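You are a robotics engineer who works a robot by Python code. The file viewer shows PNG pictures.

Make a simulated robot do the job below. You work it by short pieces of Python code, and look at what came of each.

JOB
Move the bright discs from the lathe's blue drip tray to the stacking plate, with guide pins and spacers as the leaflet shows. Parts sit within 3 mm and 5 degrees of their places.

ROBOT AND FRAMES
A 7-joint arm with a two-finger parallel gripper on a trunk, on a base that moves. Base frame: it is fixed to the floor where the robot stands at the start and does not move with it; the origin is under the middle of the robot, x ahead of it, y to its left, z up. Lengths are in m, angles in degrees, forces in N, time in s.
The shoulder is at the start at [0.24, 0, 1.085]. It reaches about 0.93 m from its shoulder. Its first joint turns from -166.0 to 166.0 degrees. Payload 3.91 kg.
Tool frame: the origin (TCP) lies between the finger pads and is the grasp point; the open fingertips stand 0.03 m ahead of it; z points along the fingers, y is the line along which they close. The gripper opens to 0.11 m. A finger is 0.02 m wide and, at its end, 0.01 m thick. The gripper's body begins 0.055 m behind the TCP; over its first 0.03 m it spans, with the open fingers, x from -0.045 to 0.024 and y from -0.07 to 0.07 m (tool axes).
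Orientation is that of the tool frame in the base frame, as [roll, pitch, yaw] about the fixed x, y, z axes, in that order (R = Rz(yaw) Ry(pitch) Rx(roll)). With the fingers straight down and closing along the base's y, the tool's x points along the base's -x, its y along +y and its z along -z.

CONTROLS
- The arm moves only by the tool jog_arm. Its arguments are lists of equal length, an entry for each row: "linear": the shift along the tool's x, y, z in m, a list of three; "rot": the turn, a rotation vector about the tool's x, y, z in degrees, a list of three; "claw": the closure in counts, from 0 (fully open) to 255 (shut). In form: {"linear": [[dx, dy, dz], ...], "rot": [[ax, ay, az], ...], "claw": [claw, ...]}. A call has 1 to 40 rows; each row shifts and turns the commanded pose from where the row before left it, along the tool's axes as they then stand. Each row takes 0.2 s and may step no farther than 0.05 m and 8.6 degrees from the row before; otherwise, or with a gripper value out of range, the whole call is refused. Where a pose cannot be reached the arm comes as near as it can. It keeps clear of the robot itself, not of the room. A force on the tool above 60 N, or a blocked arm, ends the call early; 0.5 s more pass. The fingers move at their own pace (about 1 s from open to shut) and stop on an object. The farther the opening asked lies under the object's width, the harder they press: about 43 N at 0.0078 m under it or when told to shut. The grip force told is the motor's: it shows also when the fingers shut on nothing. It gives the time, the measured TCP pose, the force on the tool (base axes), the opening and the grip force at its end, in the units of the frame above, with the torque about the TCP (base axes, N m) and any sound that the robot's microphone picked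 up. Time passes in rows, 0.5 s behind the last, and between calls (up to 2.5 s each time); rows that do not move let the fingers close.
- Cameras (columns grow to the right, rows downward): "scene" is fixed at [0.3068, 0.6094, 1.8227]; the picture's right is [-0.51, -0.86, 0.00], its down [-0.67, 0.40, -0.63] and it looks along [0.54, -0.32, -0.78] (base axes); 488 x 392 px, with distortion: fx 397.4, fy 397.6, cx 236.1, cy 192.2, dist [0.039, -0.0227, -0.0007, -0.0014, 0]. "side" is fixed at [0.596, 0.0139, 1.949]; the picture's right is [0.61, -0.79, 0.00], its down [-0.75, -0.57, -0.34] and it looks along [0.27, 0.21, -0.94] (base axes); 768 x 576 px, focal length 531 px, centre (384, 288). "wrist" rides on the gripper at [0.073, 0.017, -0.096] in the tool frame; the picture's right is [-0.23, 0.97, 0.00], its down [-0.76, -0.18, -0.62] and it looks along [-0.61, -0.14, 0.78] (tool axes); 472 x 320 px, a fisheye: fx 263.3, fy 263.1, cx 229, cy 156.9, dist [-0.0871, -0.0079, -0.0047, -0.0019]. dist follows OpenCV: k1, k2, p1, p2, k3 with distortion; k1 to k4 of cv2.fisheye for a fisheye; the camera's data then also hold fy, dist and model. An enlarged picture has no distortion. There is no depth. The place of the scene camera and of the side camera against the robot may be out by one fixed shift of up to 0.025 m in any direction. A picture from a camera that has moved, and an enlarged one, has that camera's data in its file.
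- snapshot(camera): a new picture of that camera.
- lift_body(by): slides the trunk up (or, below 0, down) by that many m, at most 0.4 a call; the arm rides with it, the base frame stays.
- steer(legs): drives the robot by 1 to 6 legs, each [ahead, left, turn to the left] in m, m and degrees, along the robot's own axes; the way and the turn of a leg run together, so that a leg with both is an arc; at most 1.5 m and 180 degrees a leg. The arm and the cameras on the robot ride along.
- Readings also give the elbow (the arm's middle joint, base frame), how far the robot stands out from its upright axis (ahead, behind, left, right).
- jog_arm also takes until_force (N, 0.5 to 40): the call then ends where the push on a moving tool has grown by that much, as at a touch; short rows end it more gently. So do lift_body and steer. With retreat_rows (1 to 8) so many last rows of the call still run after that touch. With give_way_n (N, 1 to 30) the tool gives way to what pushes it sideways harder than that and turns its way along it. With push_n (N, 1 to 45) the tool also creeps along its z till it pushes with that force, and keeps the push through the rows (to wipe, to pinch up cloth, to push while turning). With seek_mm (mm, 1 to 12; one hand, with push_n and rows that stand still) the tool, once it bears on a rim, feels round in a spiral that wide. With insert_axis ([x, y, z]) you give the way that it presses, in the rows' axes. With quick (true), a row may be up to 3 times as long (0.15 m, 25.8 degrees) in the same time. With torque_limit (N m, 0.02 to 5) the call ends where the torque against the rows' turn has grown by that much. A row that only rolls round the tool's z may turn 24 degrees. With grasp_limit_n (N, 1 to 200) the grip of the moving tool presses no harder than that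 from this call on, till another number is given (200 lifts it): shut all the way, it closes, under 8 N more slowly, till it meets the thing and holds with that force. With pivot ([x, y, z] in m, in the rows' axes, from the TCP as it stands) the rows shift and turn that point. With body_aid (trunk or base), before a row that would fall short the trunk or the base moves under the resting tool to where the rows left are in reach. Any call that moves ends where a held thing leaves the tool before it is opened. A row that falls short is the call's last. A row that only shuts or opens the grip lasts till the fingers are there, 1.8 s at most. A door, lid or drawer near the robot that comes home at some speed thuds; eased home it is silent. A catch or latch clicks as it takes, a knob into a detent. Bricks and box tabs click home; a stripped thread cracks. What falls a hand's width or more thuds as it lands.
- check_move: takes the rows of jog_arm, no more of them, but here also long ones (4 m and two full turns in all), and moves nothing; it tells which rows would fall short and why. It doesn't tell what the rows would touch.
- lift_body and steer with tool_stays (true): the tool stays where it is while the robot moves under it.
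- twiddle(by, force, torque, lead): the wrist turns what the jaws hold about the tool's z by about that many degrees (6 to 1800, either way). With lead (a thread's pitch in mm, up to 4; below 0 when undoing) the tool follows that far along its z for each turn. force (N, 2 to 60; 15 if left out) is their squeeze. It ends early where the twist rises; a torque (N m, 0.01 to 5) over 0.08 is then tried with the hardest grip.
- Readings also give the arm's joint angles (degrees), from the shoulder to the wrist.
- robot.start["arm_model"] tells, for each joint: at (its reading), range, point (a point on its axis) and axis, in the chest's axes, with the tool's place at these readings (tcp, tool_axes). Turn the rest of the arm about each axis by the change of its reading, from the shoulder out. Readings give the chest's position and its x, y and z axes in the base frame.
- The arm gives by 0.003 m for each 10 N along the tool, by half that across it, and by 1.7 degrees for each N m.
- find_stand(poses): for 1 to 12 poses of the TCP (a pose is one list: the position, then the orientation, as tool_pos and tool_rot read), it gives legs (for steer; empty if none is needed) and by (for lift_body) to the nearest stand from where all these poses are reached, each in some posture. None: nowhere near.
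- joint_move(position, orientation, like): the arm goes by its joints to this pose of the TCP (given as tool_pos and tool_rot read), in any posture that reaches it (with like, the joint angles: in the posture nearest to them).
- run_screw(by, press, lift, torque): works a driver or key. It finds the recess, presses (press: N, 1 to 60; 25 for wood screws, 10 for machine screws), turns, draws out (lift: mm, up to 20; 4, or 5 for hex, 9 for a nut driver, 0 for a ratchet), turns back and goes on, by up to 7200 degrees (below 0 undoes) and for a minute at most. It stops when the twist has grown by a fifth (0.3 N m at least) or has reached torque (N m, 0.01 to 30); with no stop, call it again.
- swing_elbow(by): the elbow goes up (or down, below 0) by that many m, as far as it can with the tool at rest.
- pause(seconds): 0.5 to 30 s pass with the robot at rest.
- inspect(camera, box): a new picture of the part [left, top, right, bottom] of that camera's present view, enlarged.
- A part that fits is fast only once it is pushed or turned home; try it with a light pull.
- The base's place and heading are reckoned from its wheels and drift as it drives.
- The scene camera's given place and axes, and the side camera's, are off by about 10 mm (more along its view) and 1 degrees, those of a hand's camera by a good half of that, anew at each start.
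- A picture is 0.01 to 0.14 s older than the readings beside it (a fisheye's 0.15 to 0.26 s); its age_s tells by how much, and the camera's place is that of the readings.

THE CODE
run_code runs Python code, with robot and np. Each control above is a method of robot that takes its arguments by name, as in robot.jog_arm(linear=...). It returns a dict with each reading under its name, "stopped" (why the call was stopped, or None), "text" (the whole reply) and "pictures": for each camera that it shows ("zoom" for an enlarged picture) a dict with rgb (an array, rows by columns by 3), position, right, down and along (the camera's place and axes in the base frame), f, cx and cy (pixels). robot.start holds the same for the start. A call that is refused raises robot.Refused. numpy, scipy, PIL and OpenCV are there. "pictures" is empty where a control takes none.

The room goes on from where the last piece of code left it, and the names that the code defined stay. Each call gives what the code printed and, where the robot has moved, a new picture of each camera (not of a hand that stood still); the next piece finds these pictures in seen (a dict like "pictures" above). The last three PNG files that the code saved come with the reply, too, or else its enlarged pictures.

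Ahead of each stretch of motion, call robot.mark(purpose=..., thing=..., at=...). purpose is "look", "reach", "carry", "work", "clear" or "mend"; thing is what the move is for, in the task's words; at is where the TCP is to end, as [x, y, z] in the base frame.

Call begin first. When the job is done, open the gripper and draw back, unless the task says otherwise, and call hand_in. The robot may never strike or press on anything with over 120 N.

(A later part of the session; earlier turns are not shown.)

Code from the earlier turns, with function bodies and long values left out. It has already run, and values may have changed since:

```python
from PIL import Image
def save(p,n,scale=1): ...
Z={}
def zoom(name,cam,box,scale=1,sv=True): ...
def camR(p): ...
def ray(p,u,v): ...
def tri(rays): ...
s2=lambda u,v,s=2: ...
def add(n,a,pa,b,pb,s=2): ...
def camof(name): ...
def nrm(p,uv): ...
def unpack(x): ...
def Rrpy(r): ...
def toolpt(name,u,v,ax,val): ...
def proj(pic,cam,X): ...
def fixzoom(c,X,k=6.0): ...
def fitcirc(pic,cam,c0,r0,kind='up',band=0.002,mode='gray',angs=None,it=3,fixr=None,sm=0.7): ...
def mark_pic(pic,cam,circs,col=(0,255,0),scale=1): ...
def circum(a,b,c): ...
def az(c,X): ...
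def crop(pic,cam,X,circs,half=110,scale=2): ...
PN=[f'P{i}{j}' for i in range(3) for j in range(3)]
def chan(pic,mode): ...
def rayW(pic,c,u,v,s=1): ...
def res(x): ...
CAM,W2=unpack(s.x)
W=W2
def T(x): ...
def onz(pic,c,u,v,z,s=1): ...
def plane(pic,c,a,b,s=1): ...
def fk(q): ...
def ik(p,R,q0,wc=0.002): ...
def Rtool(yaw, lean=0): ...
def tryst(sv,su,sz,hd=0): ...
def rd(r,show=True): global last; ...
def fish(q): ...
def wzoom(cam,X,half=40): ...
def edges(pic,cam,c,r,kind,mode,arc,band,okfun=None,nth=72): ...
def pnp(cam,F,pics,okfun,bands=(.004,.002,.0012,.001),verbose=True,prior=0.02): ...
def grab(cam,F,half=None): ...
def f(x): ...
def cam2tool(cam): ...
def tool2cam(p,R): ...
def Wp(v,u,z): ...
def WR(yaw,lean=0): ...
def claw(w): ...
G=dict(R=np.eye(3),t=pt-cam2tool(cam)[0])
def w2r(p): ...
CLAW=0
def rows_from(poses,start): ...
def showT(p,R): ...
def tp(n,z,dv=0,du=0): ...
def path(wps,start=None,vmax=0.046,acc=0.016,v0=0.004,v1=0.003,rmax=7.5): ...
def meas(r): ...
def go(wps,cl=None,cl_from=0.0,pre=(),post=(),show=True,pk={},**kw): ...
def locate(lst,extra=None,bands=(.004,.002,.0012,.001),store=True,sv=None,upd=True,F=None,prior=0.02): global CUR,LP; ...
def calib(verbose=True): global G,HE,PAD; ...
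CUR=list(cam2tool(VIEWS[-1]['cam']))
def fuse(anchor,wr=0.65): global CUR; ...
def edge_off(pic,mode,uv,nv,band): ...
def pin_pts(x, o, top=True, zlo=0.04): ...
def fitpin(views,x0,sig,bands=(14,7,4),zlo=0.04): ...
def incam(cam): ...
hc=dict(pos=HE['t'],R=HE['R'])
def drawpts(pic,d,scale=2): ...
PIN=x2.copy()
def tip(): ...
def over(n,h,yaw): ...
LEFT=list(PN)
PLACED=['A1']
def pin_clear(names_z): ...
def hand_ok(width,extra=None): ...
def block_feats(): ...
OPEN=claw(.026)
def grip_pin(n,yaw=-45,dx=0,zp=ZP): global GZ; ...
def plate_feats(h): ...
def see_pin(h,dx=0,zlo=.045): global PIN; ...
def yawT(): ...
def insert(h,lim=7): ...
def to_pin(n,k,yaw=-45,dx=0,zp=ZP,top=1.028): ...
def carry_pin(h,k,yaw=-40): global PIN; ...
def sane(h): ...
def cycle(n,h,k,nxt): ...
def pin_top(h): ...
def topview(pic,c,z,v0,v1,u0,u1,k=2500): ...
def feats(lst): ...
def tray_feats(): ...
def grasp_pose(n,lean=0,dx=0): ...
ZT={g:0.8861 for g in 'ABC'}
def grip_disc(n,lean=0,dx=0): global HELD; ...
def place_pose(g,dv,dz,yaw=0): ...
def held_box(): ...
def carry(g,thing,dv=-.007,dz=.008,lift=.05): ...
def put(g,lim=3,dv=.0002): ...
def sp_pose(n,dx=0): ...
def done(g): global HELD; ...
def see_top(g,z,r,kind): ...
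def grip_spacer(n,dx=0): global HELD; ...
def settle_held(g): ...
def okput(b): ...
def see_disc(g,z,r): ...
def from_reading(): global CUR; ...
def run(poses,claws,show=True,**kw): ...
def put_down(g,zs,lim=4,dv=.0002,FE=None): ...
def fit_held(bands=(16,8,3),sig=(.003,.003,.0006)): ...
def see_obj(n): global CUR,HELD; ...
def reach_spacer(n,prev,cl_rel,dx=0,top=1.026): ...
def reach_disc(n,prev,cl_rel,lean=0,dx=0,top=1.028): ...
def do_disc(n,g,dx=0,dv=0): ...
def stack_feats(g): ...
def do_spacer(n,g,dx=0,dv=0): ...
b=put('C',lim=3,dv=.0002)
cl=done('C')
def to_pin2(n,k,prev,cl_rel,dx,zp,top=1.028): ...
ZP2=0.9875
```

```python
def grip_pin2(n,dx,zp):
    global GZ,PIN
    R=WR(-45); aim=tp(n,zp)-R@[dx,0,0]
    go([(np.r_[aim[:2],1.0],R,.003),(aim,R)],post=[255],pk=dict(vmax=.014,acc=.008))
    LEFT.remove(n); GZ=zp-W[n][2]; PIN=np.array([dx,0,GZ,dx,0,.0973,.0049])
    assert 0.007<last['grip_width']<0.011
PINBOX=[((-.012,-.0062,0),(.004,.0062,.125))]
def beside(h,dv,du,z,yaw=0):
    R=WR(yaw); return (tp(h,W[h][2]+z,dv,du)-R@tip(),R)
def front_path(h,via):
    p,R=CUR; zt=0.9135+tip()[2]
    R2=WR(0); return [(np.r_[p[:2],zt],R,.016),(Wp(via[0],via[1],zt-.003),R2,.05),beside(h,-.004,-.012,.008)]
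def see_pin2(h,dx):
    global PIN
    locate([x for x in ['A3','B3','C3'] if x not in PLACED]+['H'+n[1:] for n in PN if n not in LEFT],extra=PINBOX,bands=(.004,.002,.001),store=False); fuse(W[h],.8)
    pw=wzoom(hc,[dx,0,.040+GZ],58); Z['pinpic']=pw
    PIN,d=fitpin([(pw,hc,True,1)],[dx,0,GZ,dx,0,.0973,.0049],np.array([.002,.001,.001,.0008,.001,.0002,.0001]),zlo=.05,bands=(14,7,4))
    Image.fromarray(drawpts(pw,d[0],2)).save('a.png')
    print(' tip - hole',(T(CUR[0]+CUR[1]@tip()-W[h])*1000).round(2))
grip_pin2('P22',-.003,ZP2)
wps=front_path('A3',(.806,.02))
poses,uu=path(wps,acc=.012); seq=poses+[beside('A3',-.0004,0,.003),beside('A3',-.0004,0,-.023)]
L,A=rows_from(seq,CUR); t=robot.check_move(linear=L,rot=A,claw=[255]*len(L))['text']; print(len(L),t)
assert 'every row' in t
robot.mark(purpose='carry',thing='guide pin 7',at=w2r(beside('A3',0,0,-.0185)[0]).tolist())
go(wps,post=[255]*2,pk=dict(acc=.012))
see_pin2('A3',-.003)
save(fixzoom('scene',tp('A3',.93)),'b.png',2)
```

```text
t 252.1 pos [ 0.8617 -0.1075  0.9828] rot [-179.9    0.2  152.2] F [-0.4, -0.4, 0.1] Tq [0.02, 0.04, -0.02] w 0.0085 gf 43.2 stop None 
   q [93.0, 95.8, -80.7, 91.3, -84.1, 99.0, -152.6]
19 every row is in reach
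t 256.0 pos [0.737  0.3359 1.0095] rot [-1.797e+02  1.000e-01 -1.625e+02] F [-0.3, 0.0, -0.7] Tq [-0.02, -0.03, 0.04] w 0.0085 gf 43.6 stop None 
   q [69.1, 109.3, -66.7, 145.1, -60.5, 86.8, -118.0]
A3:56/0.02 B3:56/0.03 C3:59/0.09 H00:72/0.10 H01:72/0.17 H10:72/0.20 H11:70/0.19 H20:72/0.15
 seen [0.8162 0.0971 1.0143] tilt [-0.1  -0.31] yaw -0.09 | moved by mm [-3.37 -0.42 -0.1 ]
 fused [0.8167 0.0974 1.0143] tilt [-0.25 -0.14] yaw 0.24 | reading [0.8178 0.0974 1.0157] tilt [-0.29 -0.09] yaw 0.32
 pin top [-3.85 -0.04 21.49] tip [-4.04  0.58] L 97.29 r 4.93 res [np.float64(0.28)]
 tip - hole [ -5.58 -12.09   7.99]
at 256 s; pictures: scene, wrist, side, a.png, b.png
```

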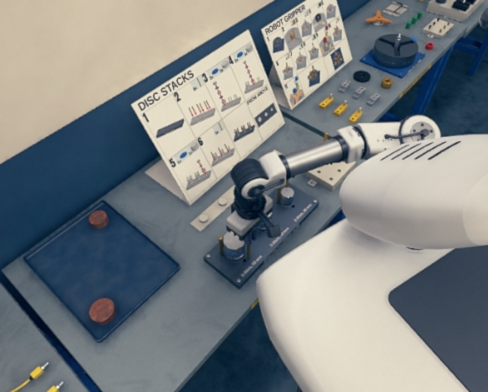

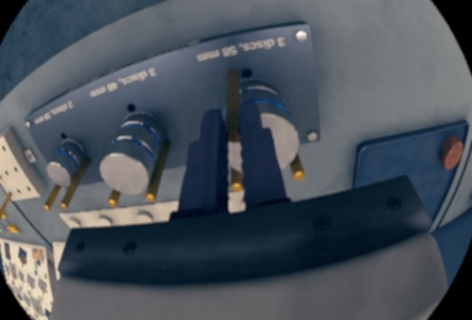

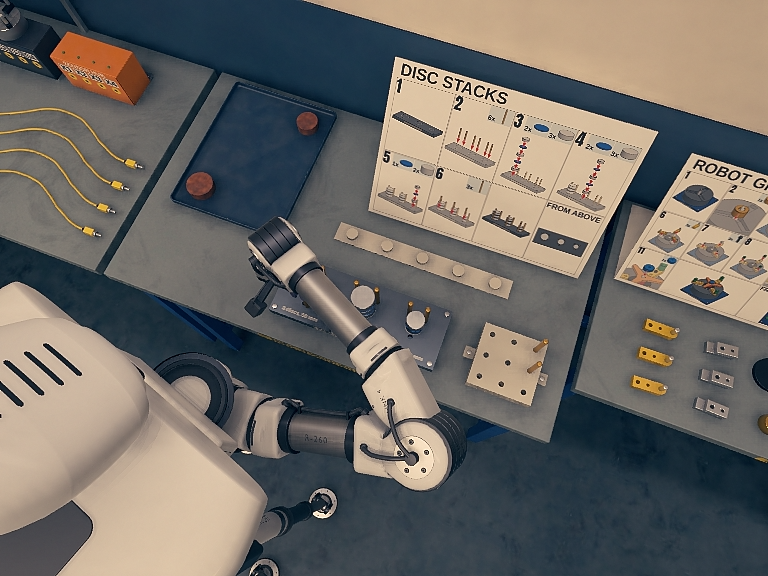

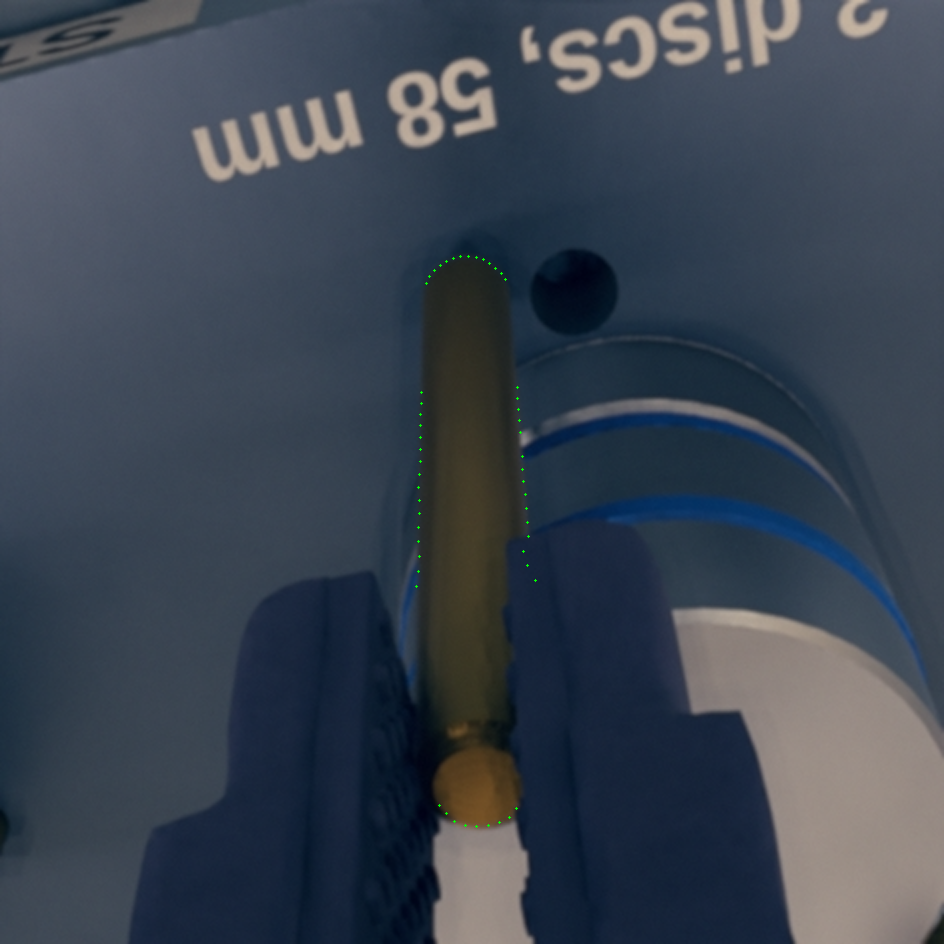

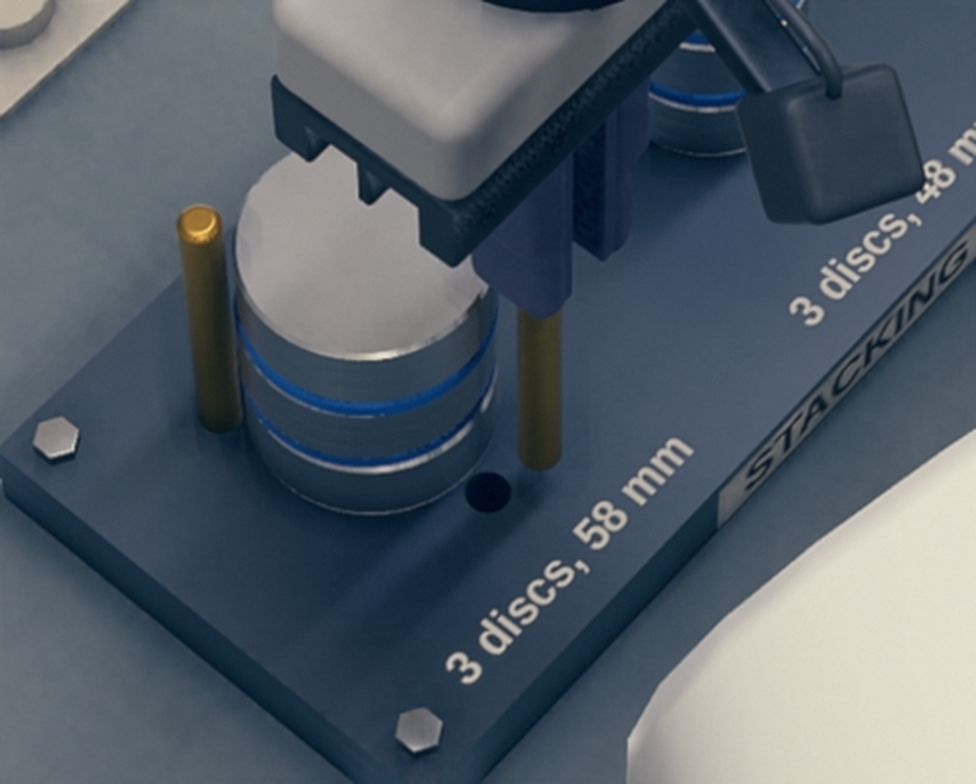

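```python
def pin_two(h,zlo=.066):
    global PIN
    ps=fixzoom('scene',tp(h,.92))
    x,d=fitpin([(Z['pinpic'],hc,True,1),(ps,incam(CAM['scene']),False,.4)],PIN,np.array([.002,.001,.001,.0015,.001,.0002,.0001]),zlo=zlo,bands=(7,5,4))
    Image.fromarray(drawpts(ps,d[1],2)).save('b.png')
    t=np.array([x[3],x[4],x[2]+x[5]+.0015]); print(' tip - hole',(T(CUR[0]+CUR[1]@t-W[h])*1000).round(2)); return x
x=pin_two('A3')
```

```text
pin top [-4.45 -0.11 22.44] tip [-4.43  0.49] L 97.29 r 4.98 res [np.float64(0.25), np.float64(0.29)]
 tip - hole [ -5.19 -12.17   7.05]
at 256 s; pictures: b.png
```

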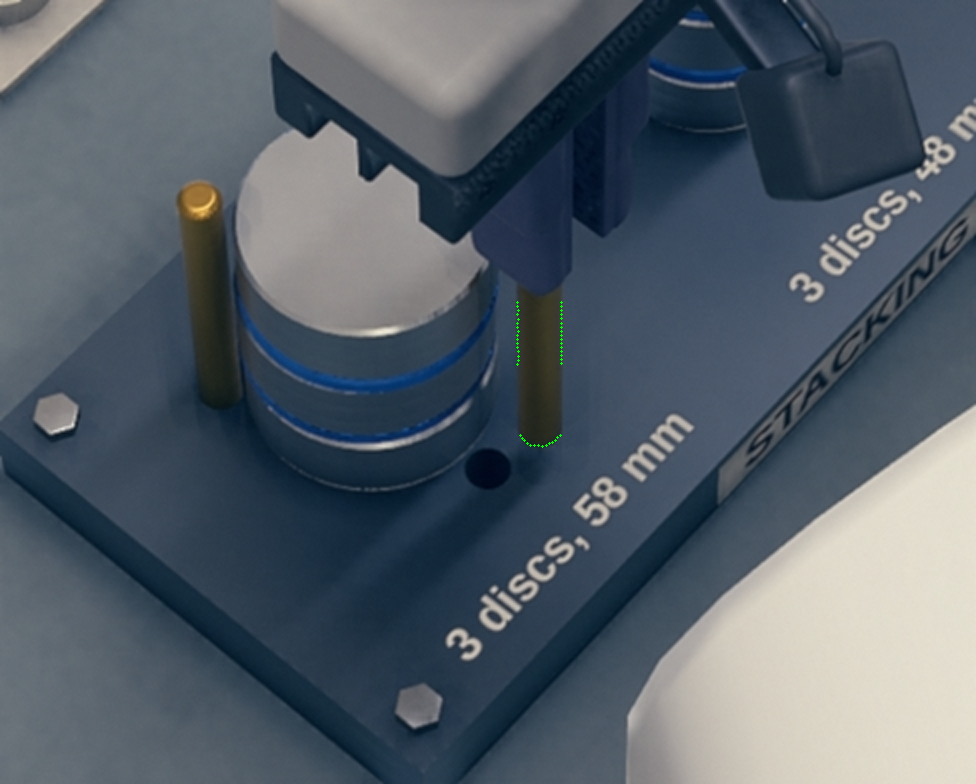

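```python
PIN=x
def slide_over(h,dv,z=.003):
    b=T(CUR[0]+CUR[1]@tip()-W[h])
    return [beside(h,dv+(b[0]-dv)*a,b[1]*c,z+(b[2]-z)*e) for a,c,e in [(.8,.75,.85),(.45,.38,.55),(.15,.1,.25),(0,0,0)]]
def front_feats(): return [x for x in ['A3','B3','C3'] if x not in PLACED]+['H'+n[1:] for n in PN if n not in LEFT]
poses=slide_over('A3',-.0005); poses+=[poses[-1]]*2
run(poses,[255]*len(poses))
locate(front_feats(),extra=PINBOX,bands=(.003,.002,.001),store=False); fuse(W['A3'],.8)
print(' tip - hole',(T(CUR[0]+CUR[1]@tip()-W['A3'])*1000).round(2))
save(wzoom(hc,[-.004,0,.1],40),'a.png',2); save(fixzoom('scene',tp('A3',.92)),'b.png',2)
```

```text
t 257.3 pos [0.7389 0.3483 1.0045] rot [ 179.9   -0.2 -163. ] F [0.5, -0.1, -1.9] Tq [0.02, 0.0, -0.02] w 0.0085 gf 42.7 stop None 
   q [65.0, 106.5, -67.5, 144.5, -62.1, 88.8, -114.1]
B3:56/0.03 C3:60/0.11 H00:72/0.11 H01:71/0.15 H10:72/0.14 H11:72/0.18 H20:72/0.18
 seen [0.8221 0.1089 1.0109] tilt [0.3  0.18] yaw -0.22 | moved by mm [ 0.49 -0.13  0.57]
 fused [0.8222 0.1092 1.0109] tilt [0.15 0.2 ] yaw -0.19 | reading [0.8233 0.1087 1.0107] tilt [0.11 0.21] yaw -0.18
 tip - hole [-0.39  0.49  3.56]
at 257 s; pictures: scene, wrist, side, a.png, b.png
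```

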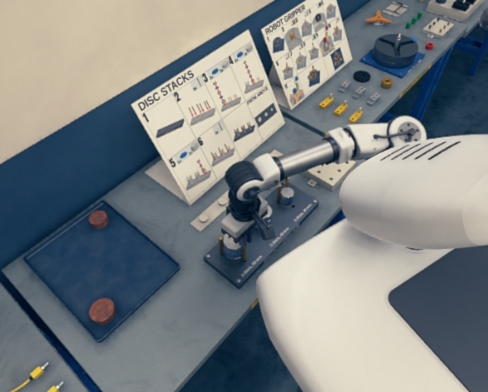

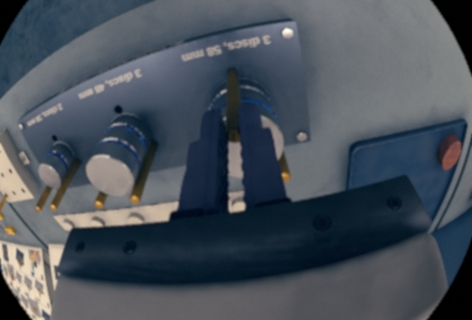

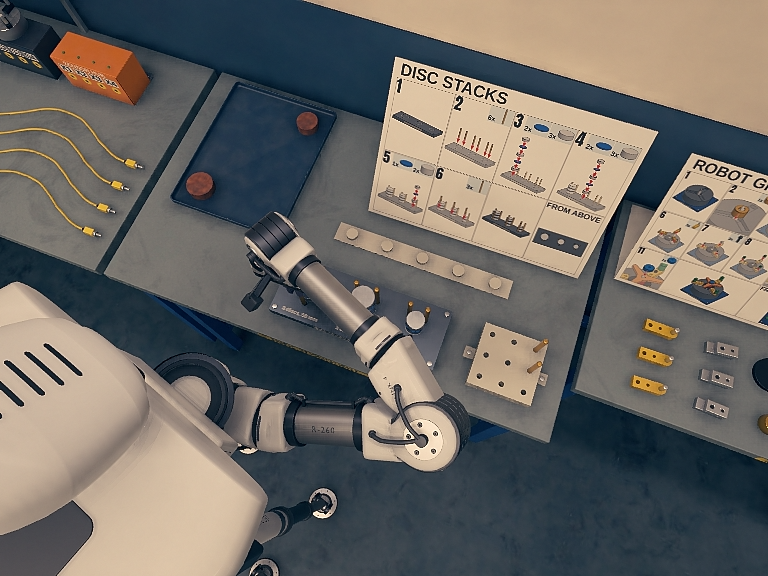

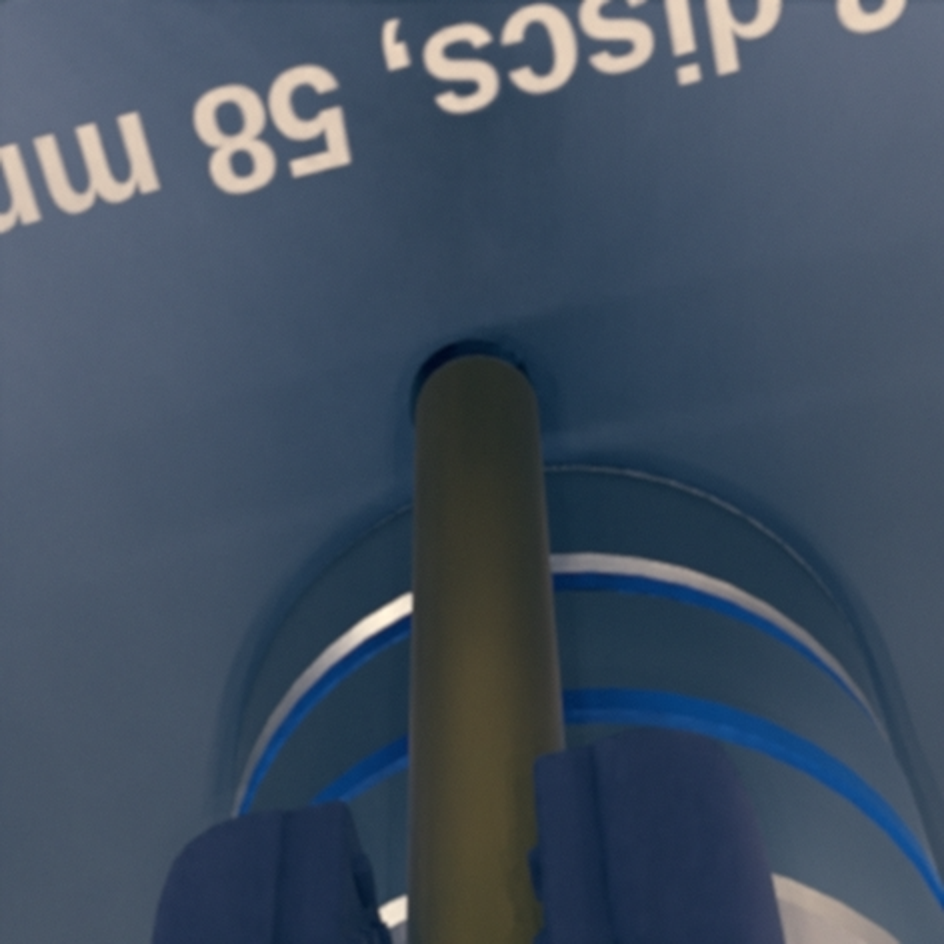

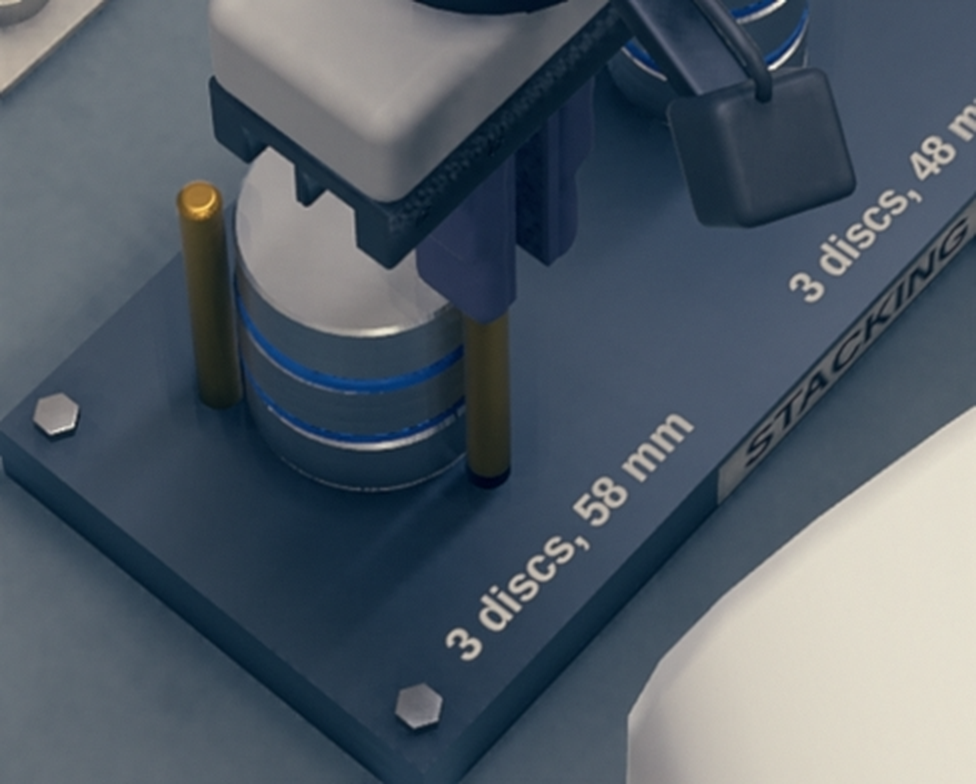

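```python
def sink(h,dv,pre=(),lim=5):
    z0=meas(last)[0][2]; gap=(CUR[0]+CUR[1]@tip()-W[h])[2]
    poses=list(pre)+[beside(h,dv,0,z) for z in [.0008,-.002,-.006,-.0105,-.0145,-.017,-.0186,-.02,-.0214,-.0228]]
    run(poses,[255]*len(poses),until_force=lim)
    depth=(z0-meas(last)[0][2])-gap; print(' depth by reading',round(depth*1000,1))
    locate(front_feats(),extra=PINBOX,bands=(.003,.002,.001),store=False); fuse(W[h],.8)
    b=T(CUR[0]+CUR[1]@tip()-W[h]); print(' tip - hole',(b*1000).round(2)); return b
b=sink('A3',-.0003)
save(fixzoom('scene',tp('A3',.92)),'b.png',2)
```

```text
t 259.6 pos [0.7375 0.3496 0.981 ] rot [-179.8    0.2 -162.5] F [0.0, -0.1, -0.3] Tq [0.0, -0.01, 0.03] w 0.0085 gf 42.6 stop stopped in row 9: the force on the tool changed by as much as was asked; the commanded pose now lies on the row's line, as far along as the tool got 
   q [64.4, 105.6, -71.5, 146.4, -66.4, 87.0, -113.4]
  ended early/off; short of aim by [ 0.0006 -0.0018 -0.0029]
   t: 259.6
 depth by reading 19.9
B3:56/0.04 C3:58/0.11 H00:71/0.15 H01:69/0.19 H10:72/0.15
 seen [0.822  0.1096 0.9884] tilt [-0.12 -0.19] yaw 0.27 | moved by mm [ 0.73 -1.34  1.09]
 fused [0.822  0.1097 0.9884] tilt [-0.17 -0.19] yaw 0.31 | reading [0.8223 0.1103 0.9872] tilt [-0.19 -0.19] yaw 0.32
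 tip - hole [  0.22   0.27 -18.82]
at 260 s; pictures: scene, wrist, side, b.png
```

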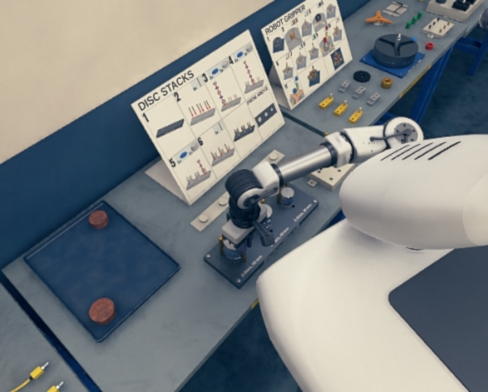

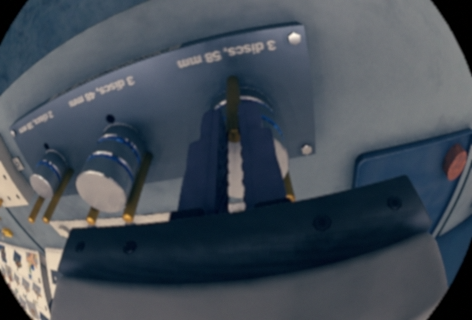

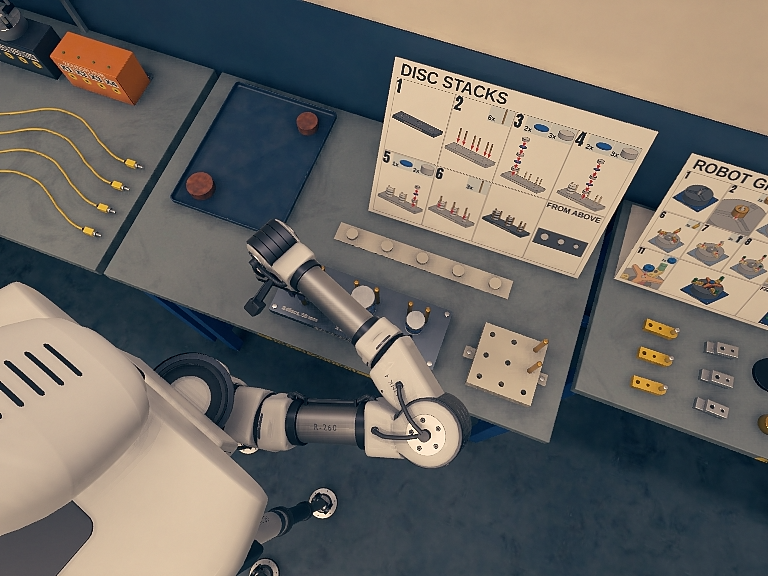

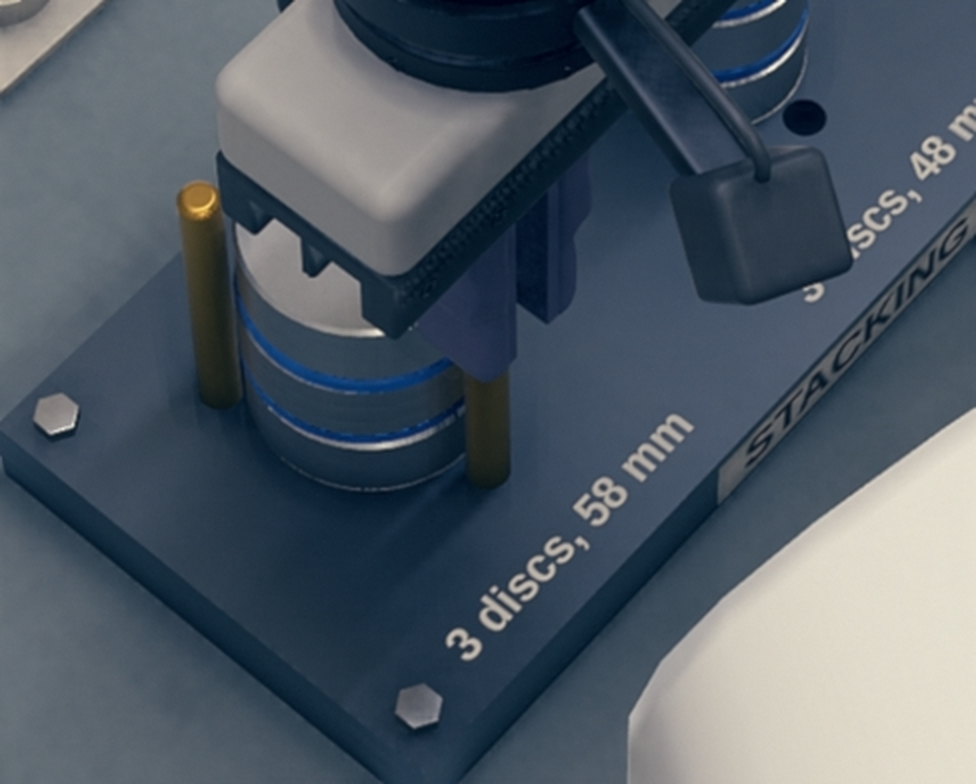

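```python
PLACED.append('A3')
to_pin2('P12',8,'guide pin 7',OPEN,-.003,ZP2,top=1.024)
pin_top('A3')
assert np.linalg.norm((CUR[1].T@(W['P12']-CUR[0]))[:2]-[-.003,0])<.004
grip_pin2('P12',-.003,ZP2)
robot.mark(purpose='carry',thing='guide pin 8',at=w2r(beside('B3',0,0,-.0185)[0]).tolist())
go(front_path('B3',(.81,-.10)),post=[255]*2,pk=dict(acc=.012))
see_pin2('B3',-.003); x=pin_two('B3')
```

```text
t 264.1 pos [ 0.904  -0.0928  0.999 ] rot [-179.9   -0.3  152.1] F [-0.1, 0.4, -0.2] Tq [0.0, -0.01, -0.01] w 0.0255 gf 0.0 stop None 
   q [86.0, 99.7, -83.0, 84.7, -80.9, 98.1, -151.9]
P12:36/0.05 H00:72/0.03 H01:72/0.03 H11:72/0.03 H21:72/0.04 H22:72/0.02
 seen [ 0.8508 -0.3635  1.0041] tilt [-0.15  0.61] yaw -45.09 | moved by mm [ 0.05 -1.96 -1.06]
 fused [ 0.8507 -0.3634  1.004 ] tilt [-0.11  0.42] yaw -45.08 | reading [ 0.8507 -0.3615  1.0051] tilt [-0.09  0.31] yaw -45.08
 pin in tool [-3.96  0.51 38.03]
A3 top - hole mm [-0.4 -0.  80.1] [0. 0.]
t 265.8 pos [ 0.9052 -0.0945  0.981 ] rot [1.796e+02 1.000e-01 1.520e+02] F [-0.1, 0.0, -0.2] Tq [0.01, 0.0, 0.01] w 0.0088 gf 42.7 stop None 
   q [86.4, 98.2, -83.9, 85.6, -82.0, 96.3, -151.8]
t 269.3 pos [0.7791 0.2225 1.0099] rot [ 1.799e+02  1.000e-01 -1.629e+02] F [-0.5, -1.0, -0.7] Tq [-0.01, 0.0, 0.04] w 0.0088 gf 43.0 stop None 
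   q [85.4, 102.5, -69.3, 137.7, -66.3, 94.0, -141.4]
B3:57/0.04 C3:57/0.06 H00:72/0.10 H01:72/0.10 H10:72/0.10 H11:72/0.07 H12:72/0.08 H20:72/0.05 H21:72/0.12 H22:72/0.12
 seen [ 0.8243 -0.0242  1.0143] tilt [ 0.01 -0.07] yaw -0.17 | moved by mm [-0.29 -1.64 -0.13]
 fused [ 0.8243 -0.0244  1.0143] tilt [ 0.09 -0.09] yaw -0.10 | reading [ 0.8245 -0.0234  1.0161] tilt [ 0.11 -0.09] yaw -0.08
 pin top [-2.79e+00  2.00e-02  2.14e+01] tip [-2.85 -0.1 ] L 97.3 r 4.96 res [np.float64(0.26)]
 tip - hole [ -4.29 -13.75   7.98]
 pin top [-2.51  0.16 20.88] tip [-2.61 -0.1 ] L 97.24 r 4.91 res [np.float64(0.19), np.float64(0.25)]
 tip - hole [ -4.52 -13.75   8.55]
at 269 s; pictures: scene, wrist, side, a.png, b.png
```

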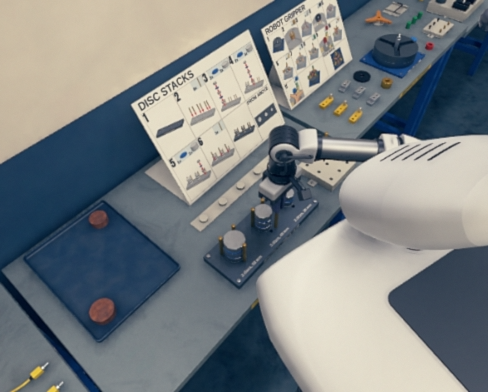

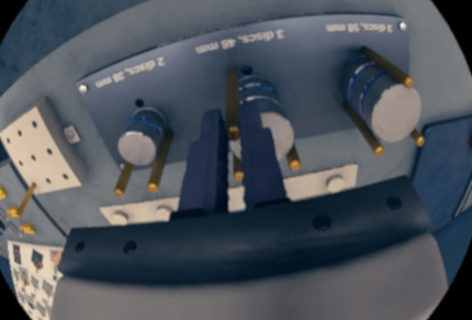

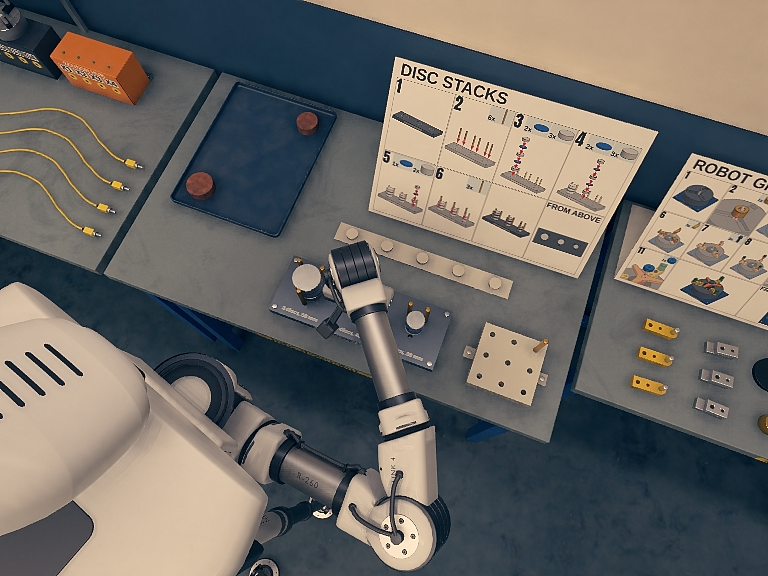

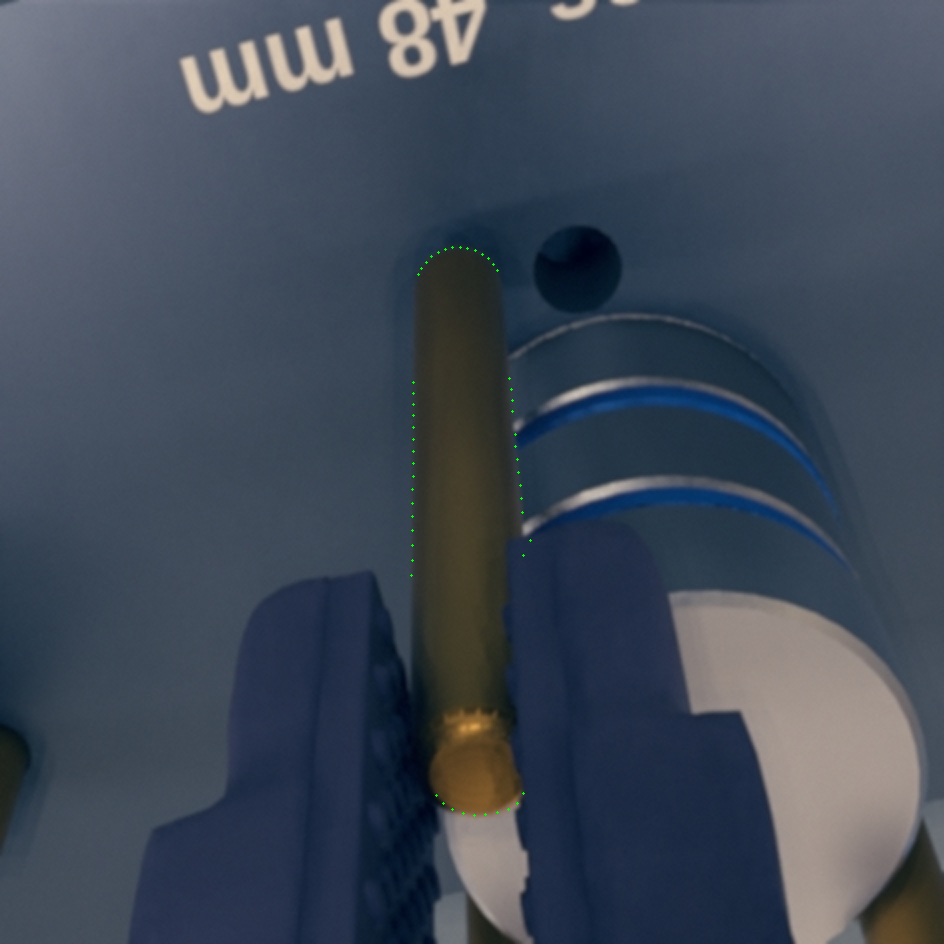

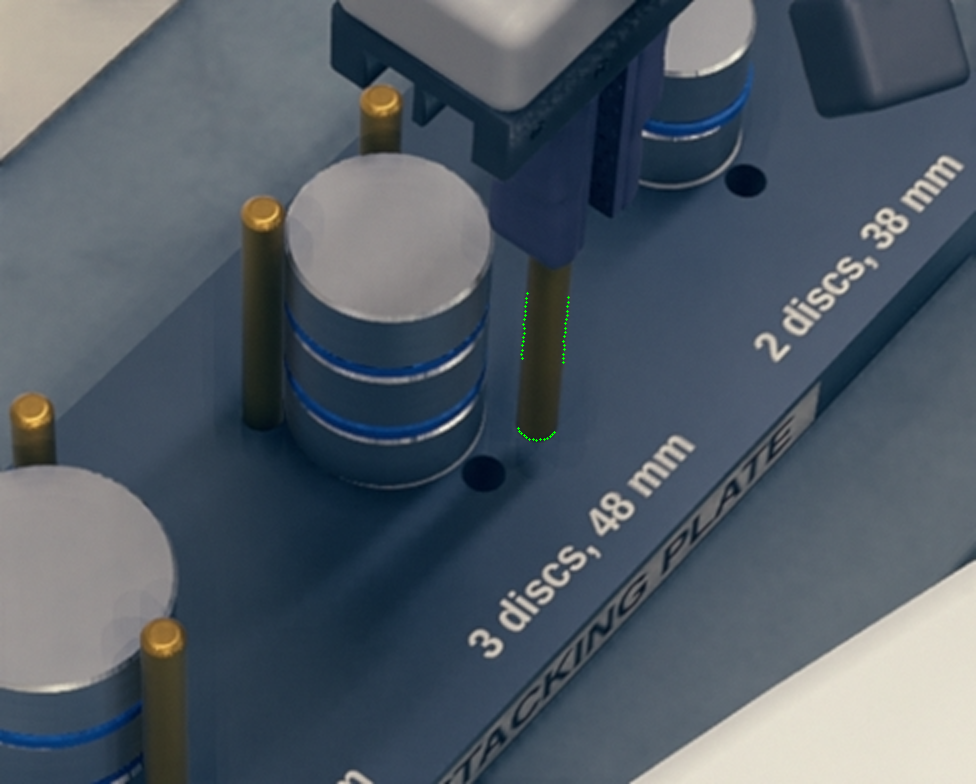

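```python
PIN=(x+PIN)/2
b=sink('B3',-.0001,pre=slide_over('B3',-.0001))
save(fixzoom('scene',tp('B3',.92)),'b.png',2)
```

```text
t 272.7 pos [0.7798 0.2371 0.9821] rot [ 1.80e+02  1.00e-01 -1.63e+02] F [1.1, -0.3, 0.1] Tq [-0.02, -0.05, -0.01] w 0.0088 gf 43.3 stop stopped in row 14: the force on the tool changed by as much as was asked; the commanded pose now lies on the row's line, as far along as the tool got 
   q [83.2, 102.3, -73.9, 139.9, -69.9, 90.6, -138.3]
  ended early/off; short of aim by [-0.0005  0.0002 -0.0033]
   t: 272.7
 depth by reading 19.5
C3:58/0.03 H00:72/0.12 H01:72/0.13 H10:72/0.12 H11:72/0.14 H12:71/0.12 H20:72/0.09 H21:72/0.08
 seen [ 0.8295 -0.0105  0.9863] tilt [-0.09 -0.08] yaw -0.20 | moved by mm [ 0.27  0.14 -0.18]
 fused [ 0.8295 -0.0106  0.9863] tilt [-0.01 -0.09] yaw -0.18 | reading [ 0.8295 -0.0097  0.9883] tilt [ 0.01 -0.09] yaw -0.18
 tip - hole [  0.82  -0.22 -19.71]
at 273 s; pictures: scene, wrist, side, b.png
```

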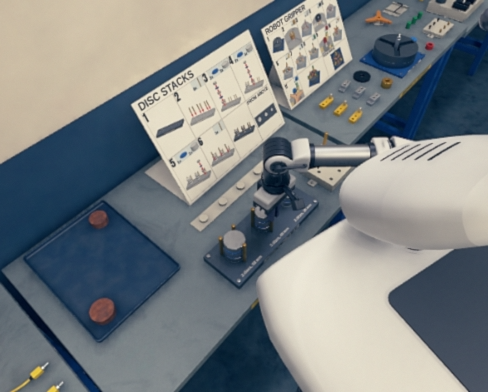

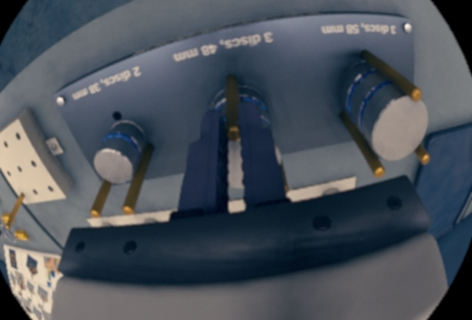

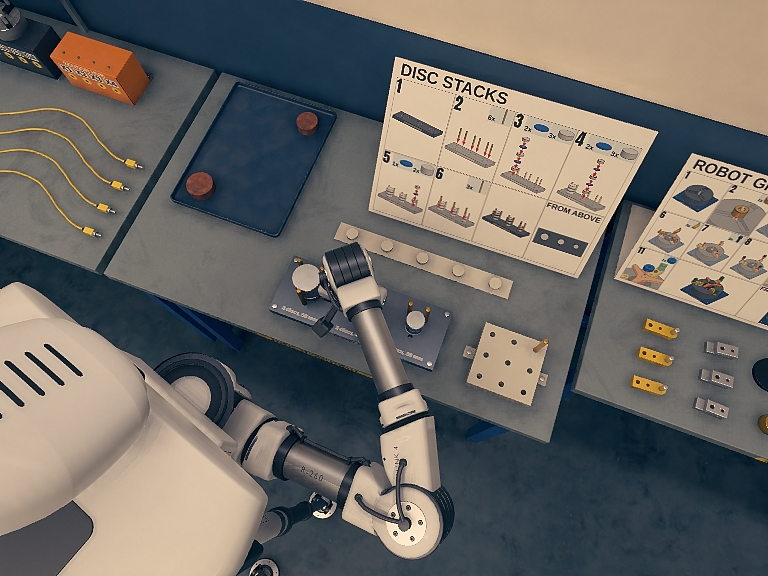

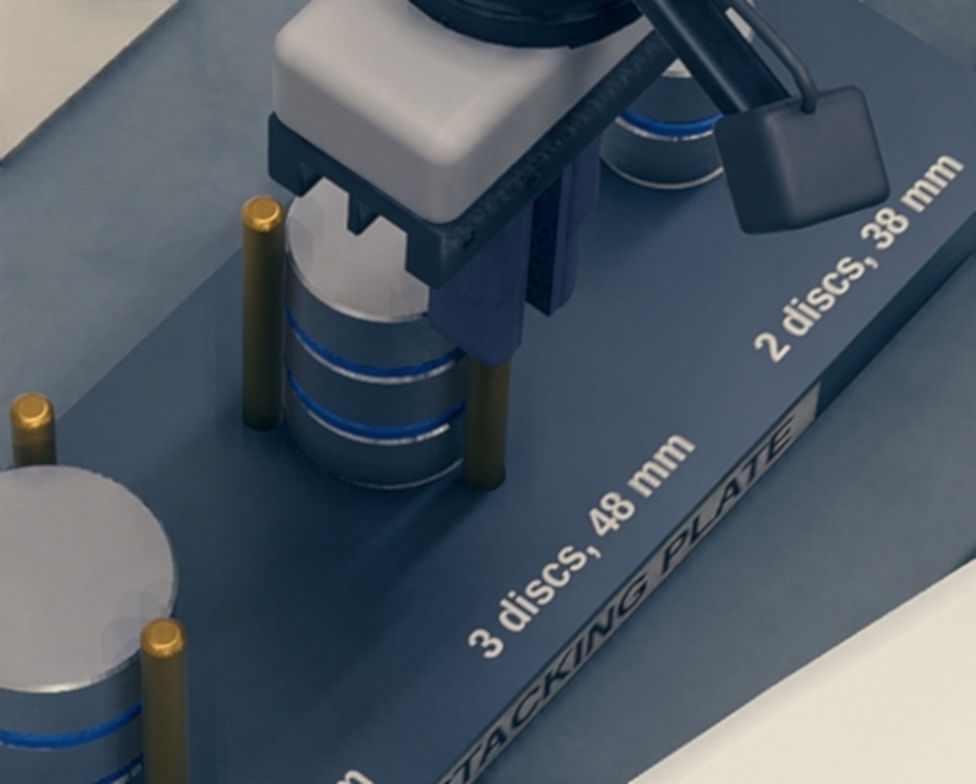

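```python
assert b[2]<-.017
PLACED.append('B3')
to_pin2('P02',9,'guide pin 8',OPEN,-.002,.9825,top=1.024)
pin_top('B3')
assert np.linalg.norm((CUR[1].T@(W['P02']-CUR[0]))[:2]-[-.002,0])<.004
grip_pin2('P02',-.002,.9825)
robot.mark(purpose='carry',thing='guide pin 9',at=w2r(beside('C3',0,0,-.0185)[0]).tolist())
go(front_path('C3',(.822,-.185)),post=[255]*2,pk=dict(acc=.012))
see_pin2('C3',-.002); x=pin_two('C3')
```

```text
t 276.7 pos [ 0.9493 -0.0794  1.0016] rot [179.8   0.3 152.6] F [0.4, 0.2, 0.0] Tq [0.02, 0.02, -0.03] w 0.0257 gf 0.1 stop None 
   q [79.1, 100.9, -84.8, 78.4, -80.2, 96.8, -151.8]
P02:36/0.03 H01:72/0.04 H11:72/0.03 H12:72/0.06 H22:72/0.03
 seen [ 0.8984 -0.3627  1.0086] tilt [ 0.21 -0.04] yaw -44.64 | moved by mm [ 0.37 -0.64  0.9 ]
 fused [ 0.8983 -0.3627  1.0086] tilt [ 0.21 -0.2 ] yaw -44.60 | reading [ 0.898  -0.3621  1.0077] tilt [ 0.21 -0.29] yaw -44.58
 pin in tool [-2.21 -2.13 42.63]
B3 top - hole mm [-0.   0.2 80.3] [0. 0.]
t 278.5 pos [ 0.9489 -0.0807  0.9774] rot [-1.798e+02 -1.000e-01  1.518e+02] F [0.0, 0.1, 0.1] Tq [0.01, 0.04, 0.01] w 0.0087 gf 43.3 stop None 
   q [79.2, 99.2, -86.5, 79.3, -81.7, 95.3, -150.8]
t 281.8 pos [0.8156 0.121  1.0028] rot [-179.7   -0.3 -162.9] F [-0.3, 0.2, -0.6] Tq [0.01, 0.01, 0.02] w 0.0087 gf 42.8 stop None 
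   q [91.9, 100.5, -74.3, 125.8, -72.3, 96.6, -160.6]
C3:57/0.04 H00:72/0.05 H01:72/0.04 H02:72/0.07 H10:72/0.04 H11:72/0.06 H12:72/0.08 H20:72/0.04 H21:72/0.06 H22:72/0.07
 seen [ 0.8307 -0.1326  1.0087] tilt [-0.33  0.25] yaw -0.15 | moved by mm [ 0.12 -0.07 -0.72]
 fused [ 0.8308 -0.1327  1.0087] tilt [-0.3   0.29] yaw -0.09 | reading [ 0.8294 -0.1312  1.009 ] tilt [-0.29  0.31] yaw -0.08
 pin top [-2.670e+00 -1.000e-02  1.653e+01] tip [-3.13  0.28] L 97.29 r 4.95 res [np.float64(0.29)]
 tip - hole [ -3.23 -12.48   7.26]
 pin top [-2.53  0.1  16.18] tip [-2.96  0.27] L 97.16 r 4.91 res [np.float64(0.28), np.float64(0.52)]
 tip - hole [ -3.4  -12.49   7.74]
at 282 s; pictures: scene, wrist, side, a.png, b.png
```

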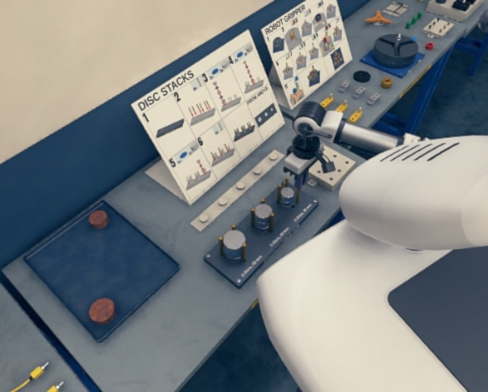

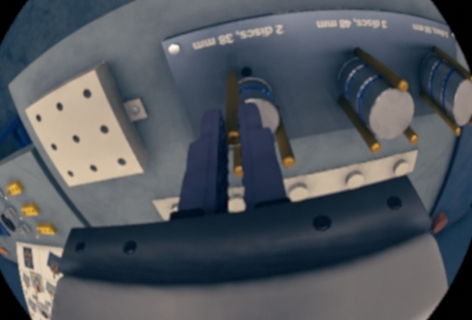

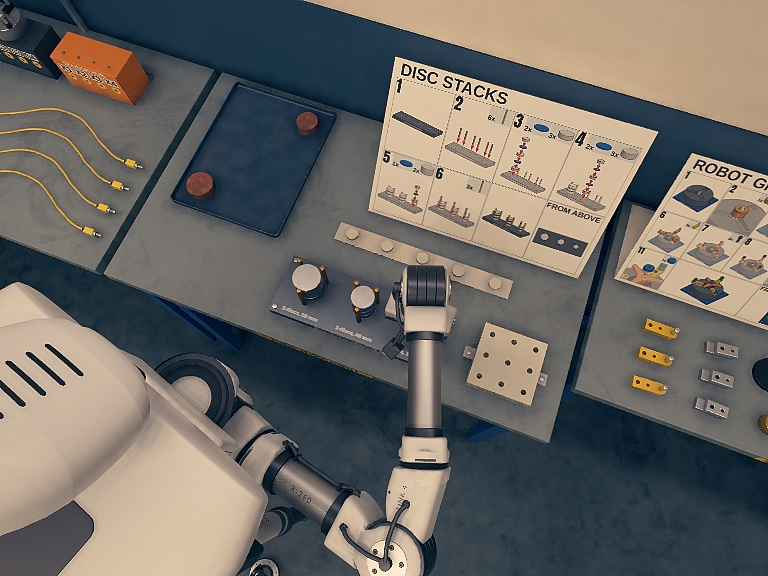

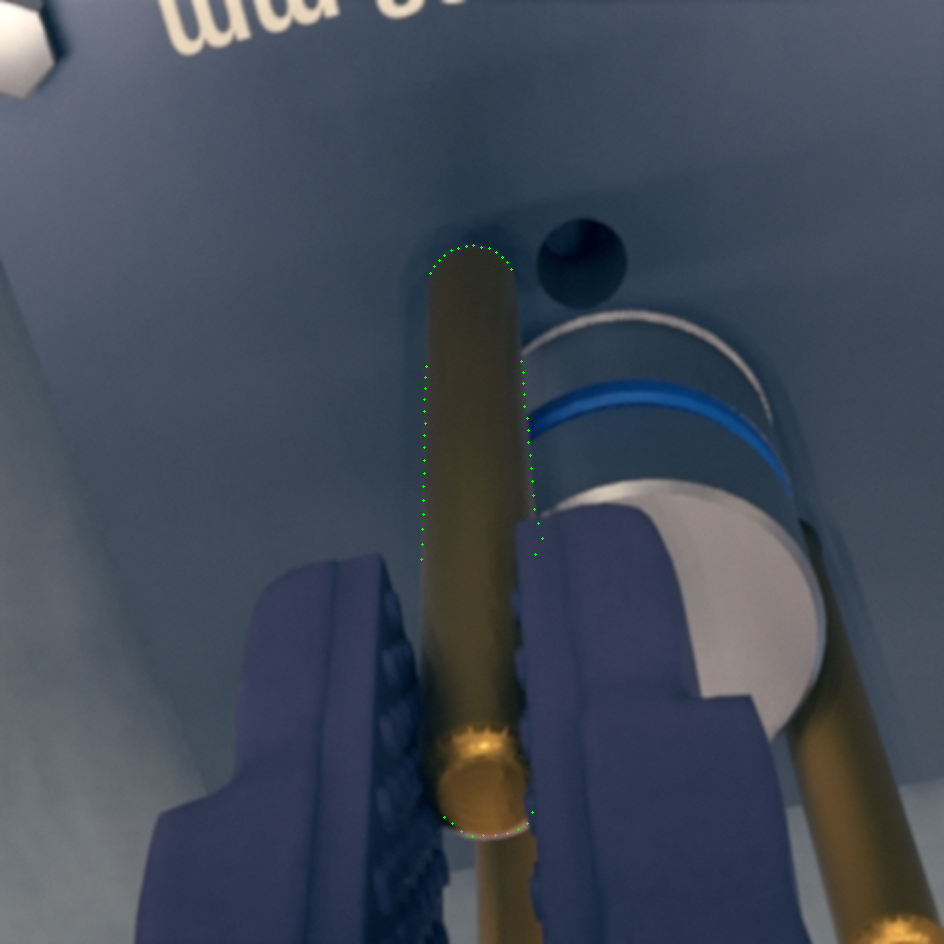

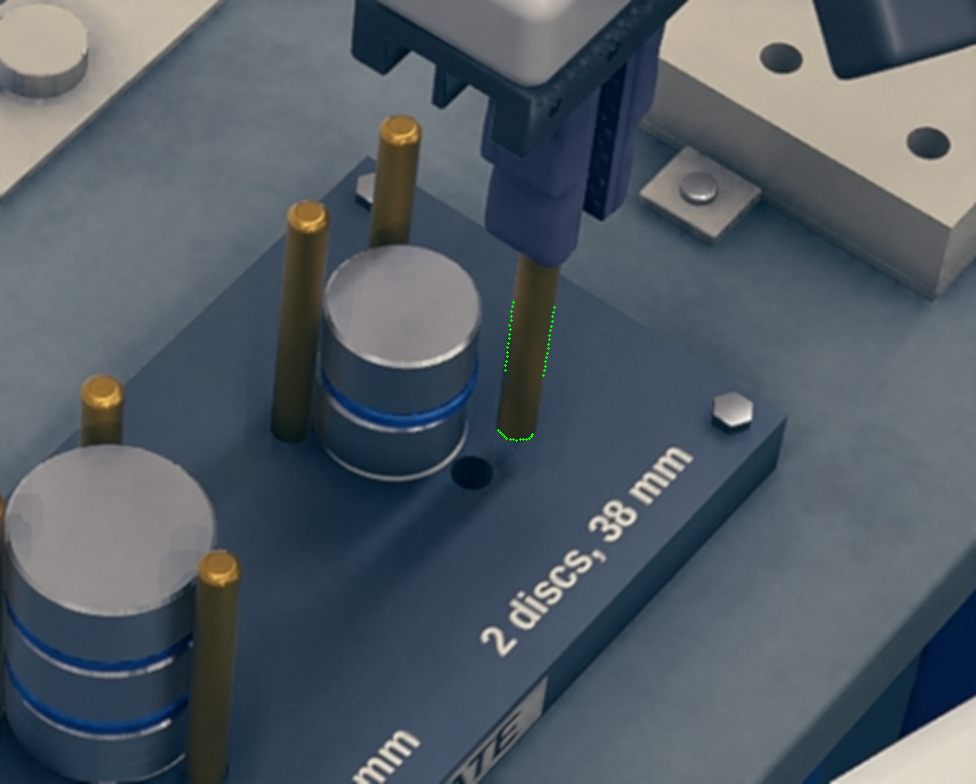

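```python
PIN=(x+PIN)/2
b=sink('C3',-.0003,pre=slide_over('C3',-.0003))
save(fixzoom('scene',tp('C3',.92)),'b.png',2)
```

```text
t 285.2 pos [0.8157 0.1327 0.9765] rot [ 1.799e+02  1.000e-01 -1.629e+02] F [0.7, -0.2, -0.1] Tq [-0.02, 0.01, 0.03] w 0.0087 gf 42.8 stop stopped in row 14: the force on the tool changed by as much as was asked; the commanded pose now lies on the row's line, as far along as the tool got 
   q [91.3, 98.7, -77.2, 128.4, -75.2, 94.3, -158.2]
  ended early/off; short of aim by [-0.0011  0.0007 -0.004 ]
   t: 285.2
 depth by reading 18.8
H00:72/0.04 H01:72/0.03 H02:72/0.10 H10:72/0.04 H11:72/0.09 H12:72/0.09 H20:72/0.05 H21:72/0.06 H22:72/0.07
 seen [ 0.8336 -0.1208  0.9815] tilt [-0.02 -0.14] yaw -0.15 | moved by mm [-0.77  0.74 -0.82]
 fused [ 0.8337 -0.121   0.9815] tilt [ 0.09 -0.1 ] yaw -0.09 | reading [ 0.833  -0.12    0.9827] tilt [ 0.11 -0.09] yaw -0.08
 tip - hole [  0.33  -0.   -19.6 ]
at 285 s; pictures: scene, wrist, side, b.png
```

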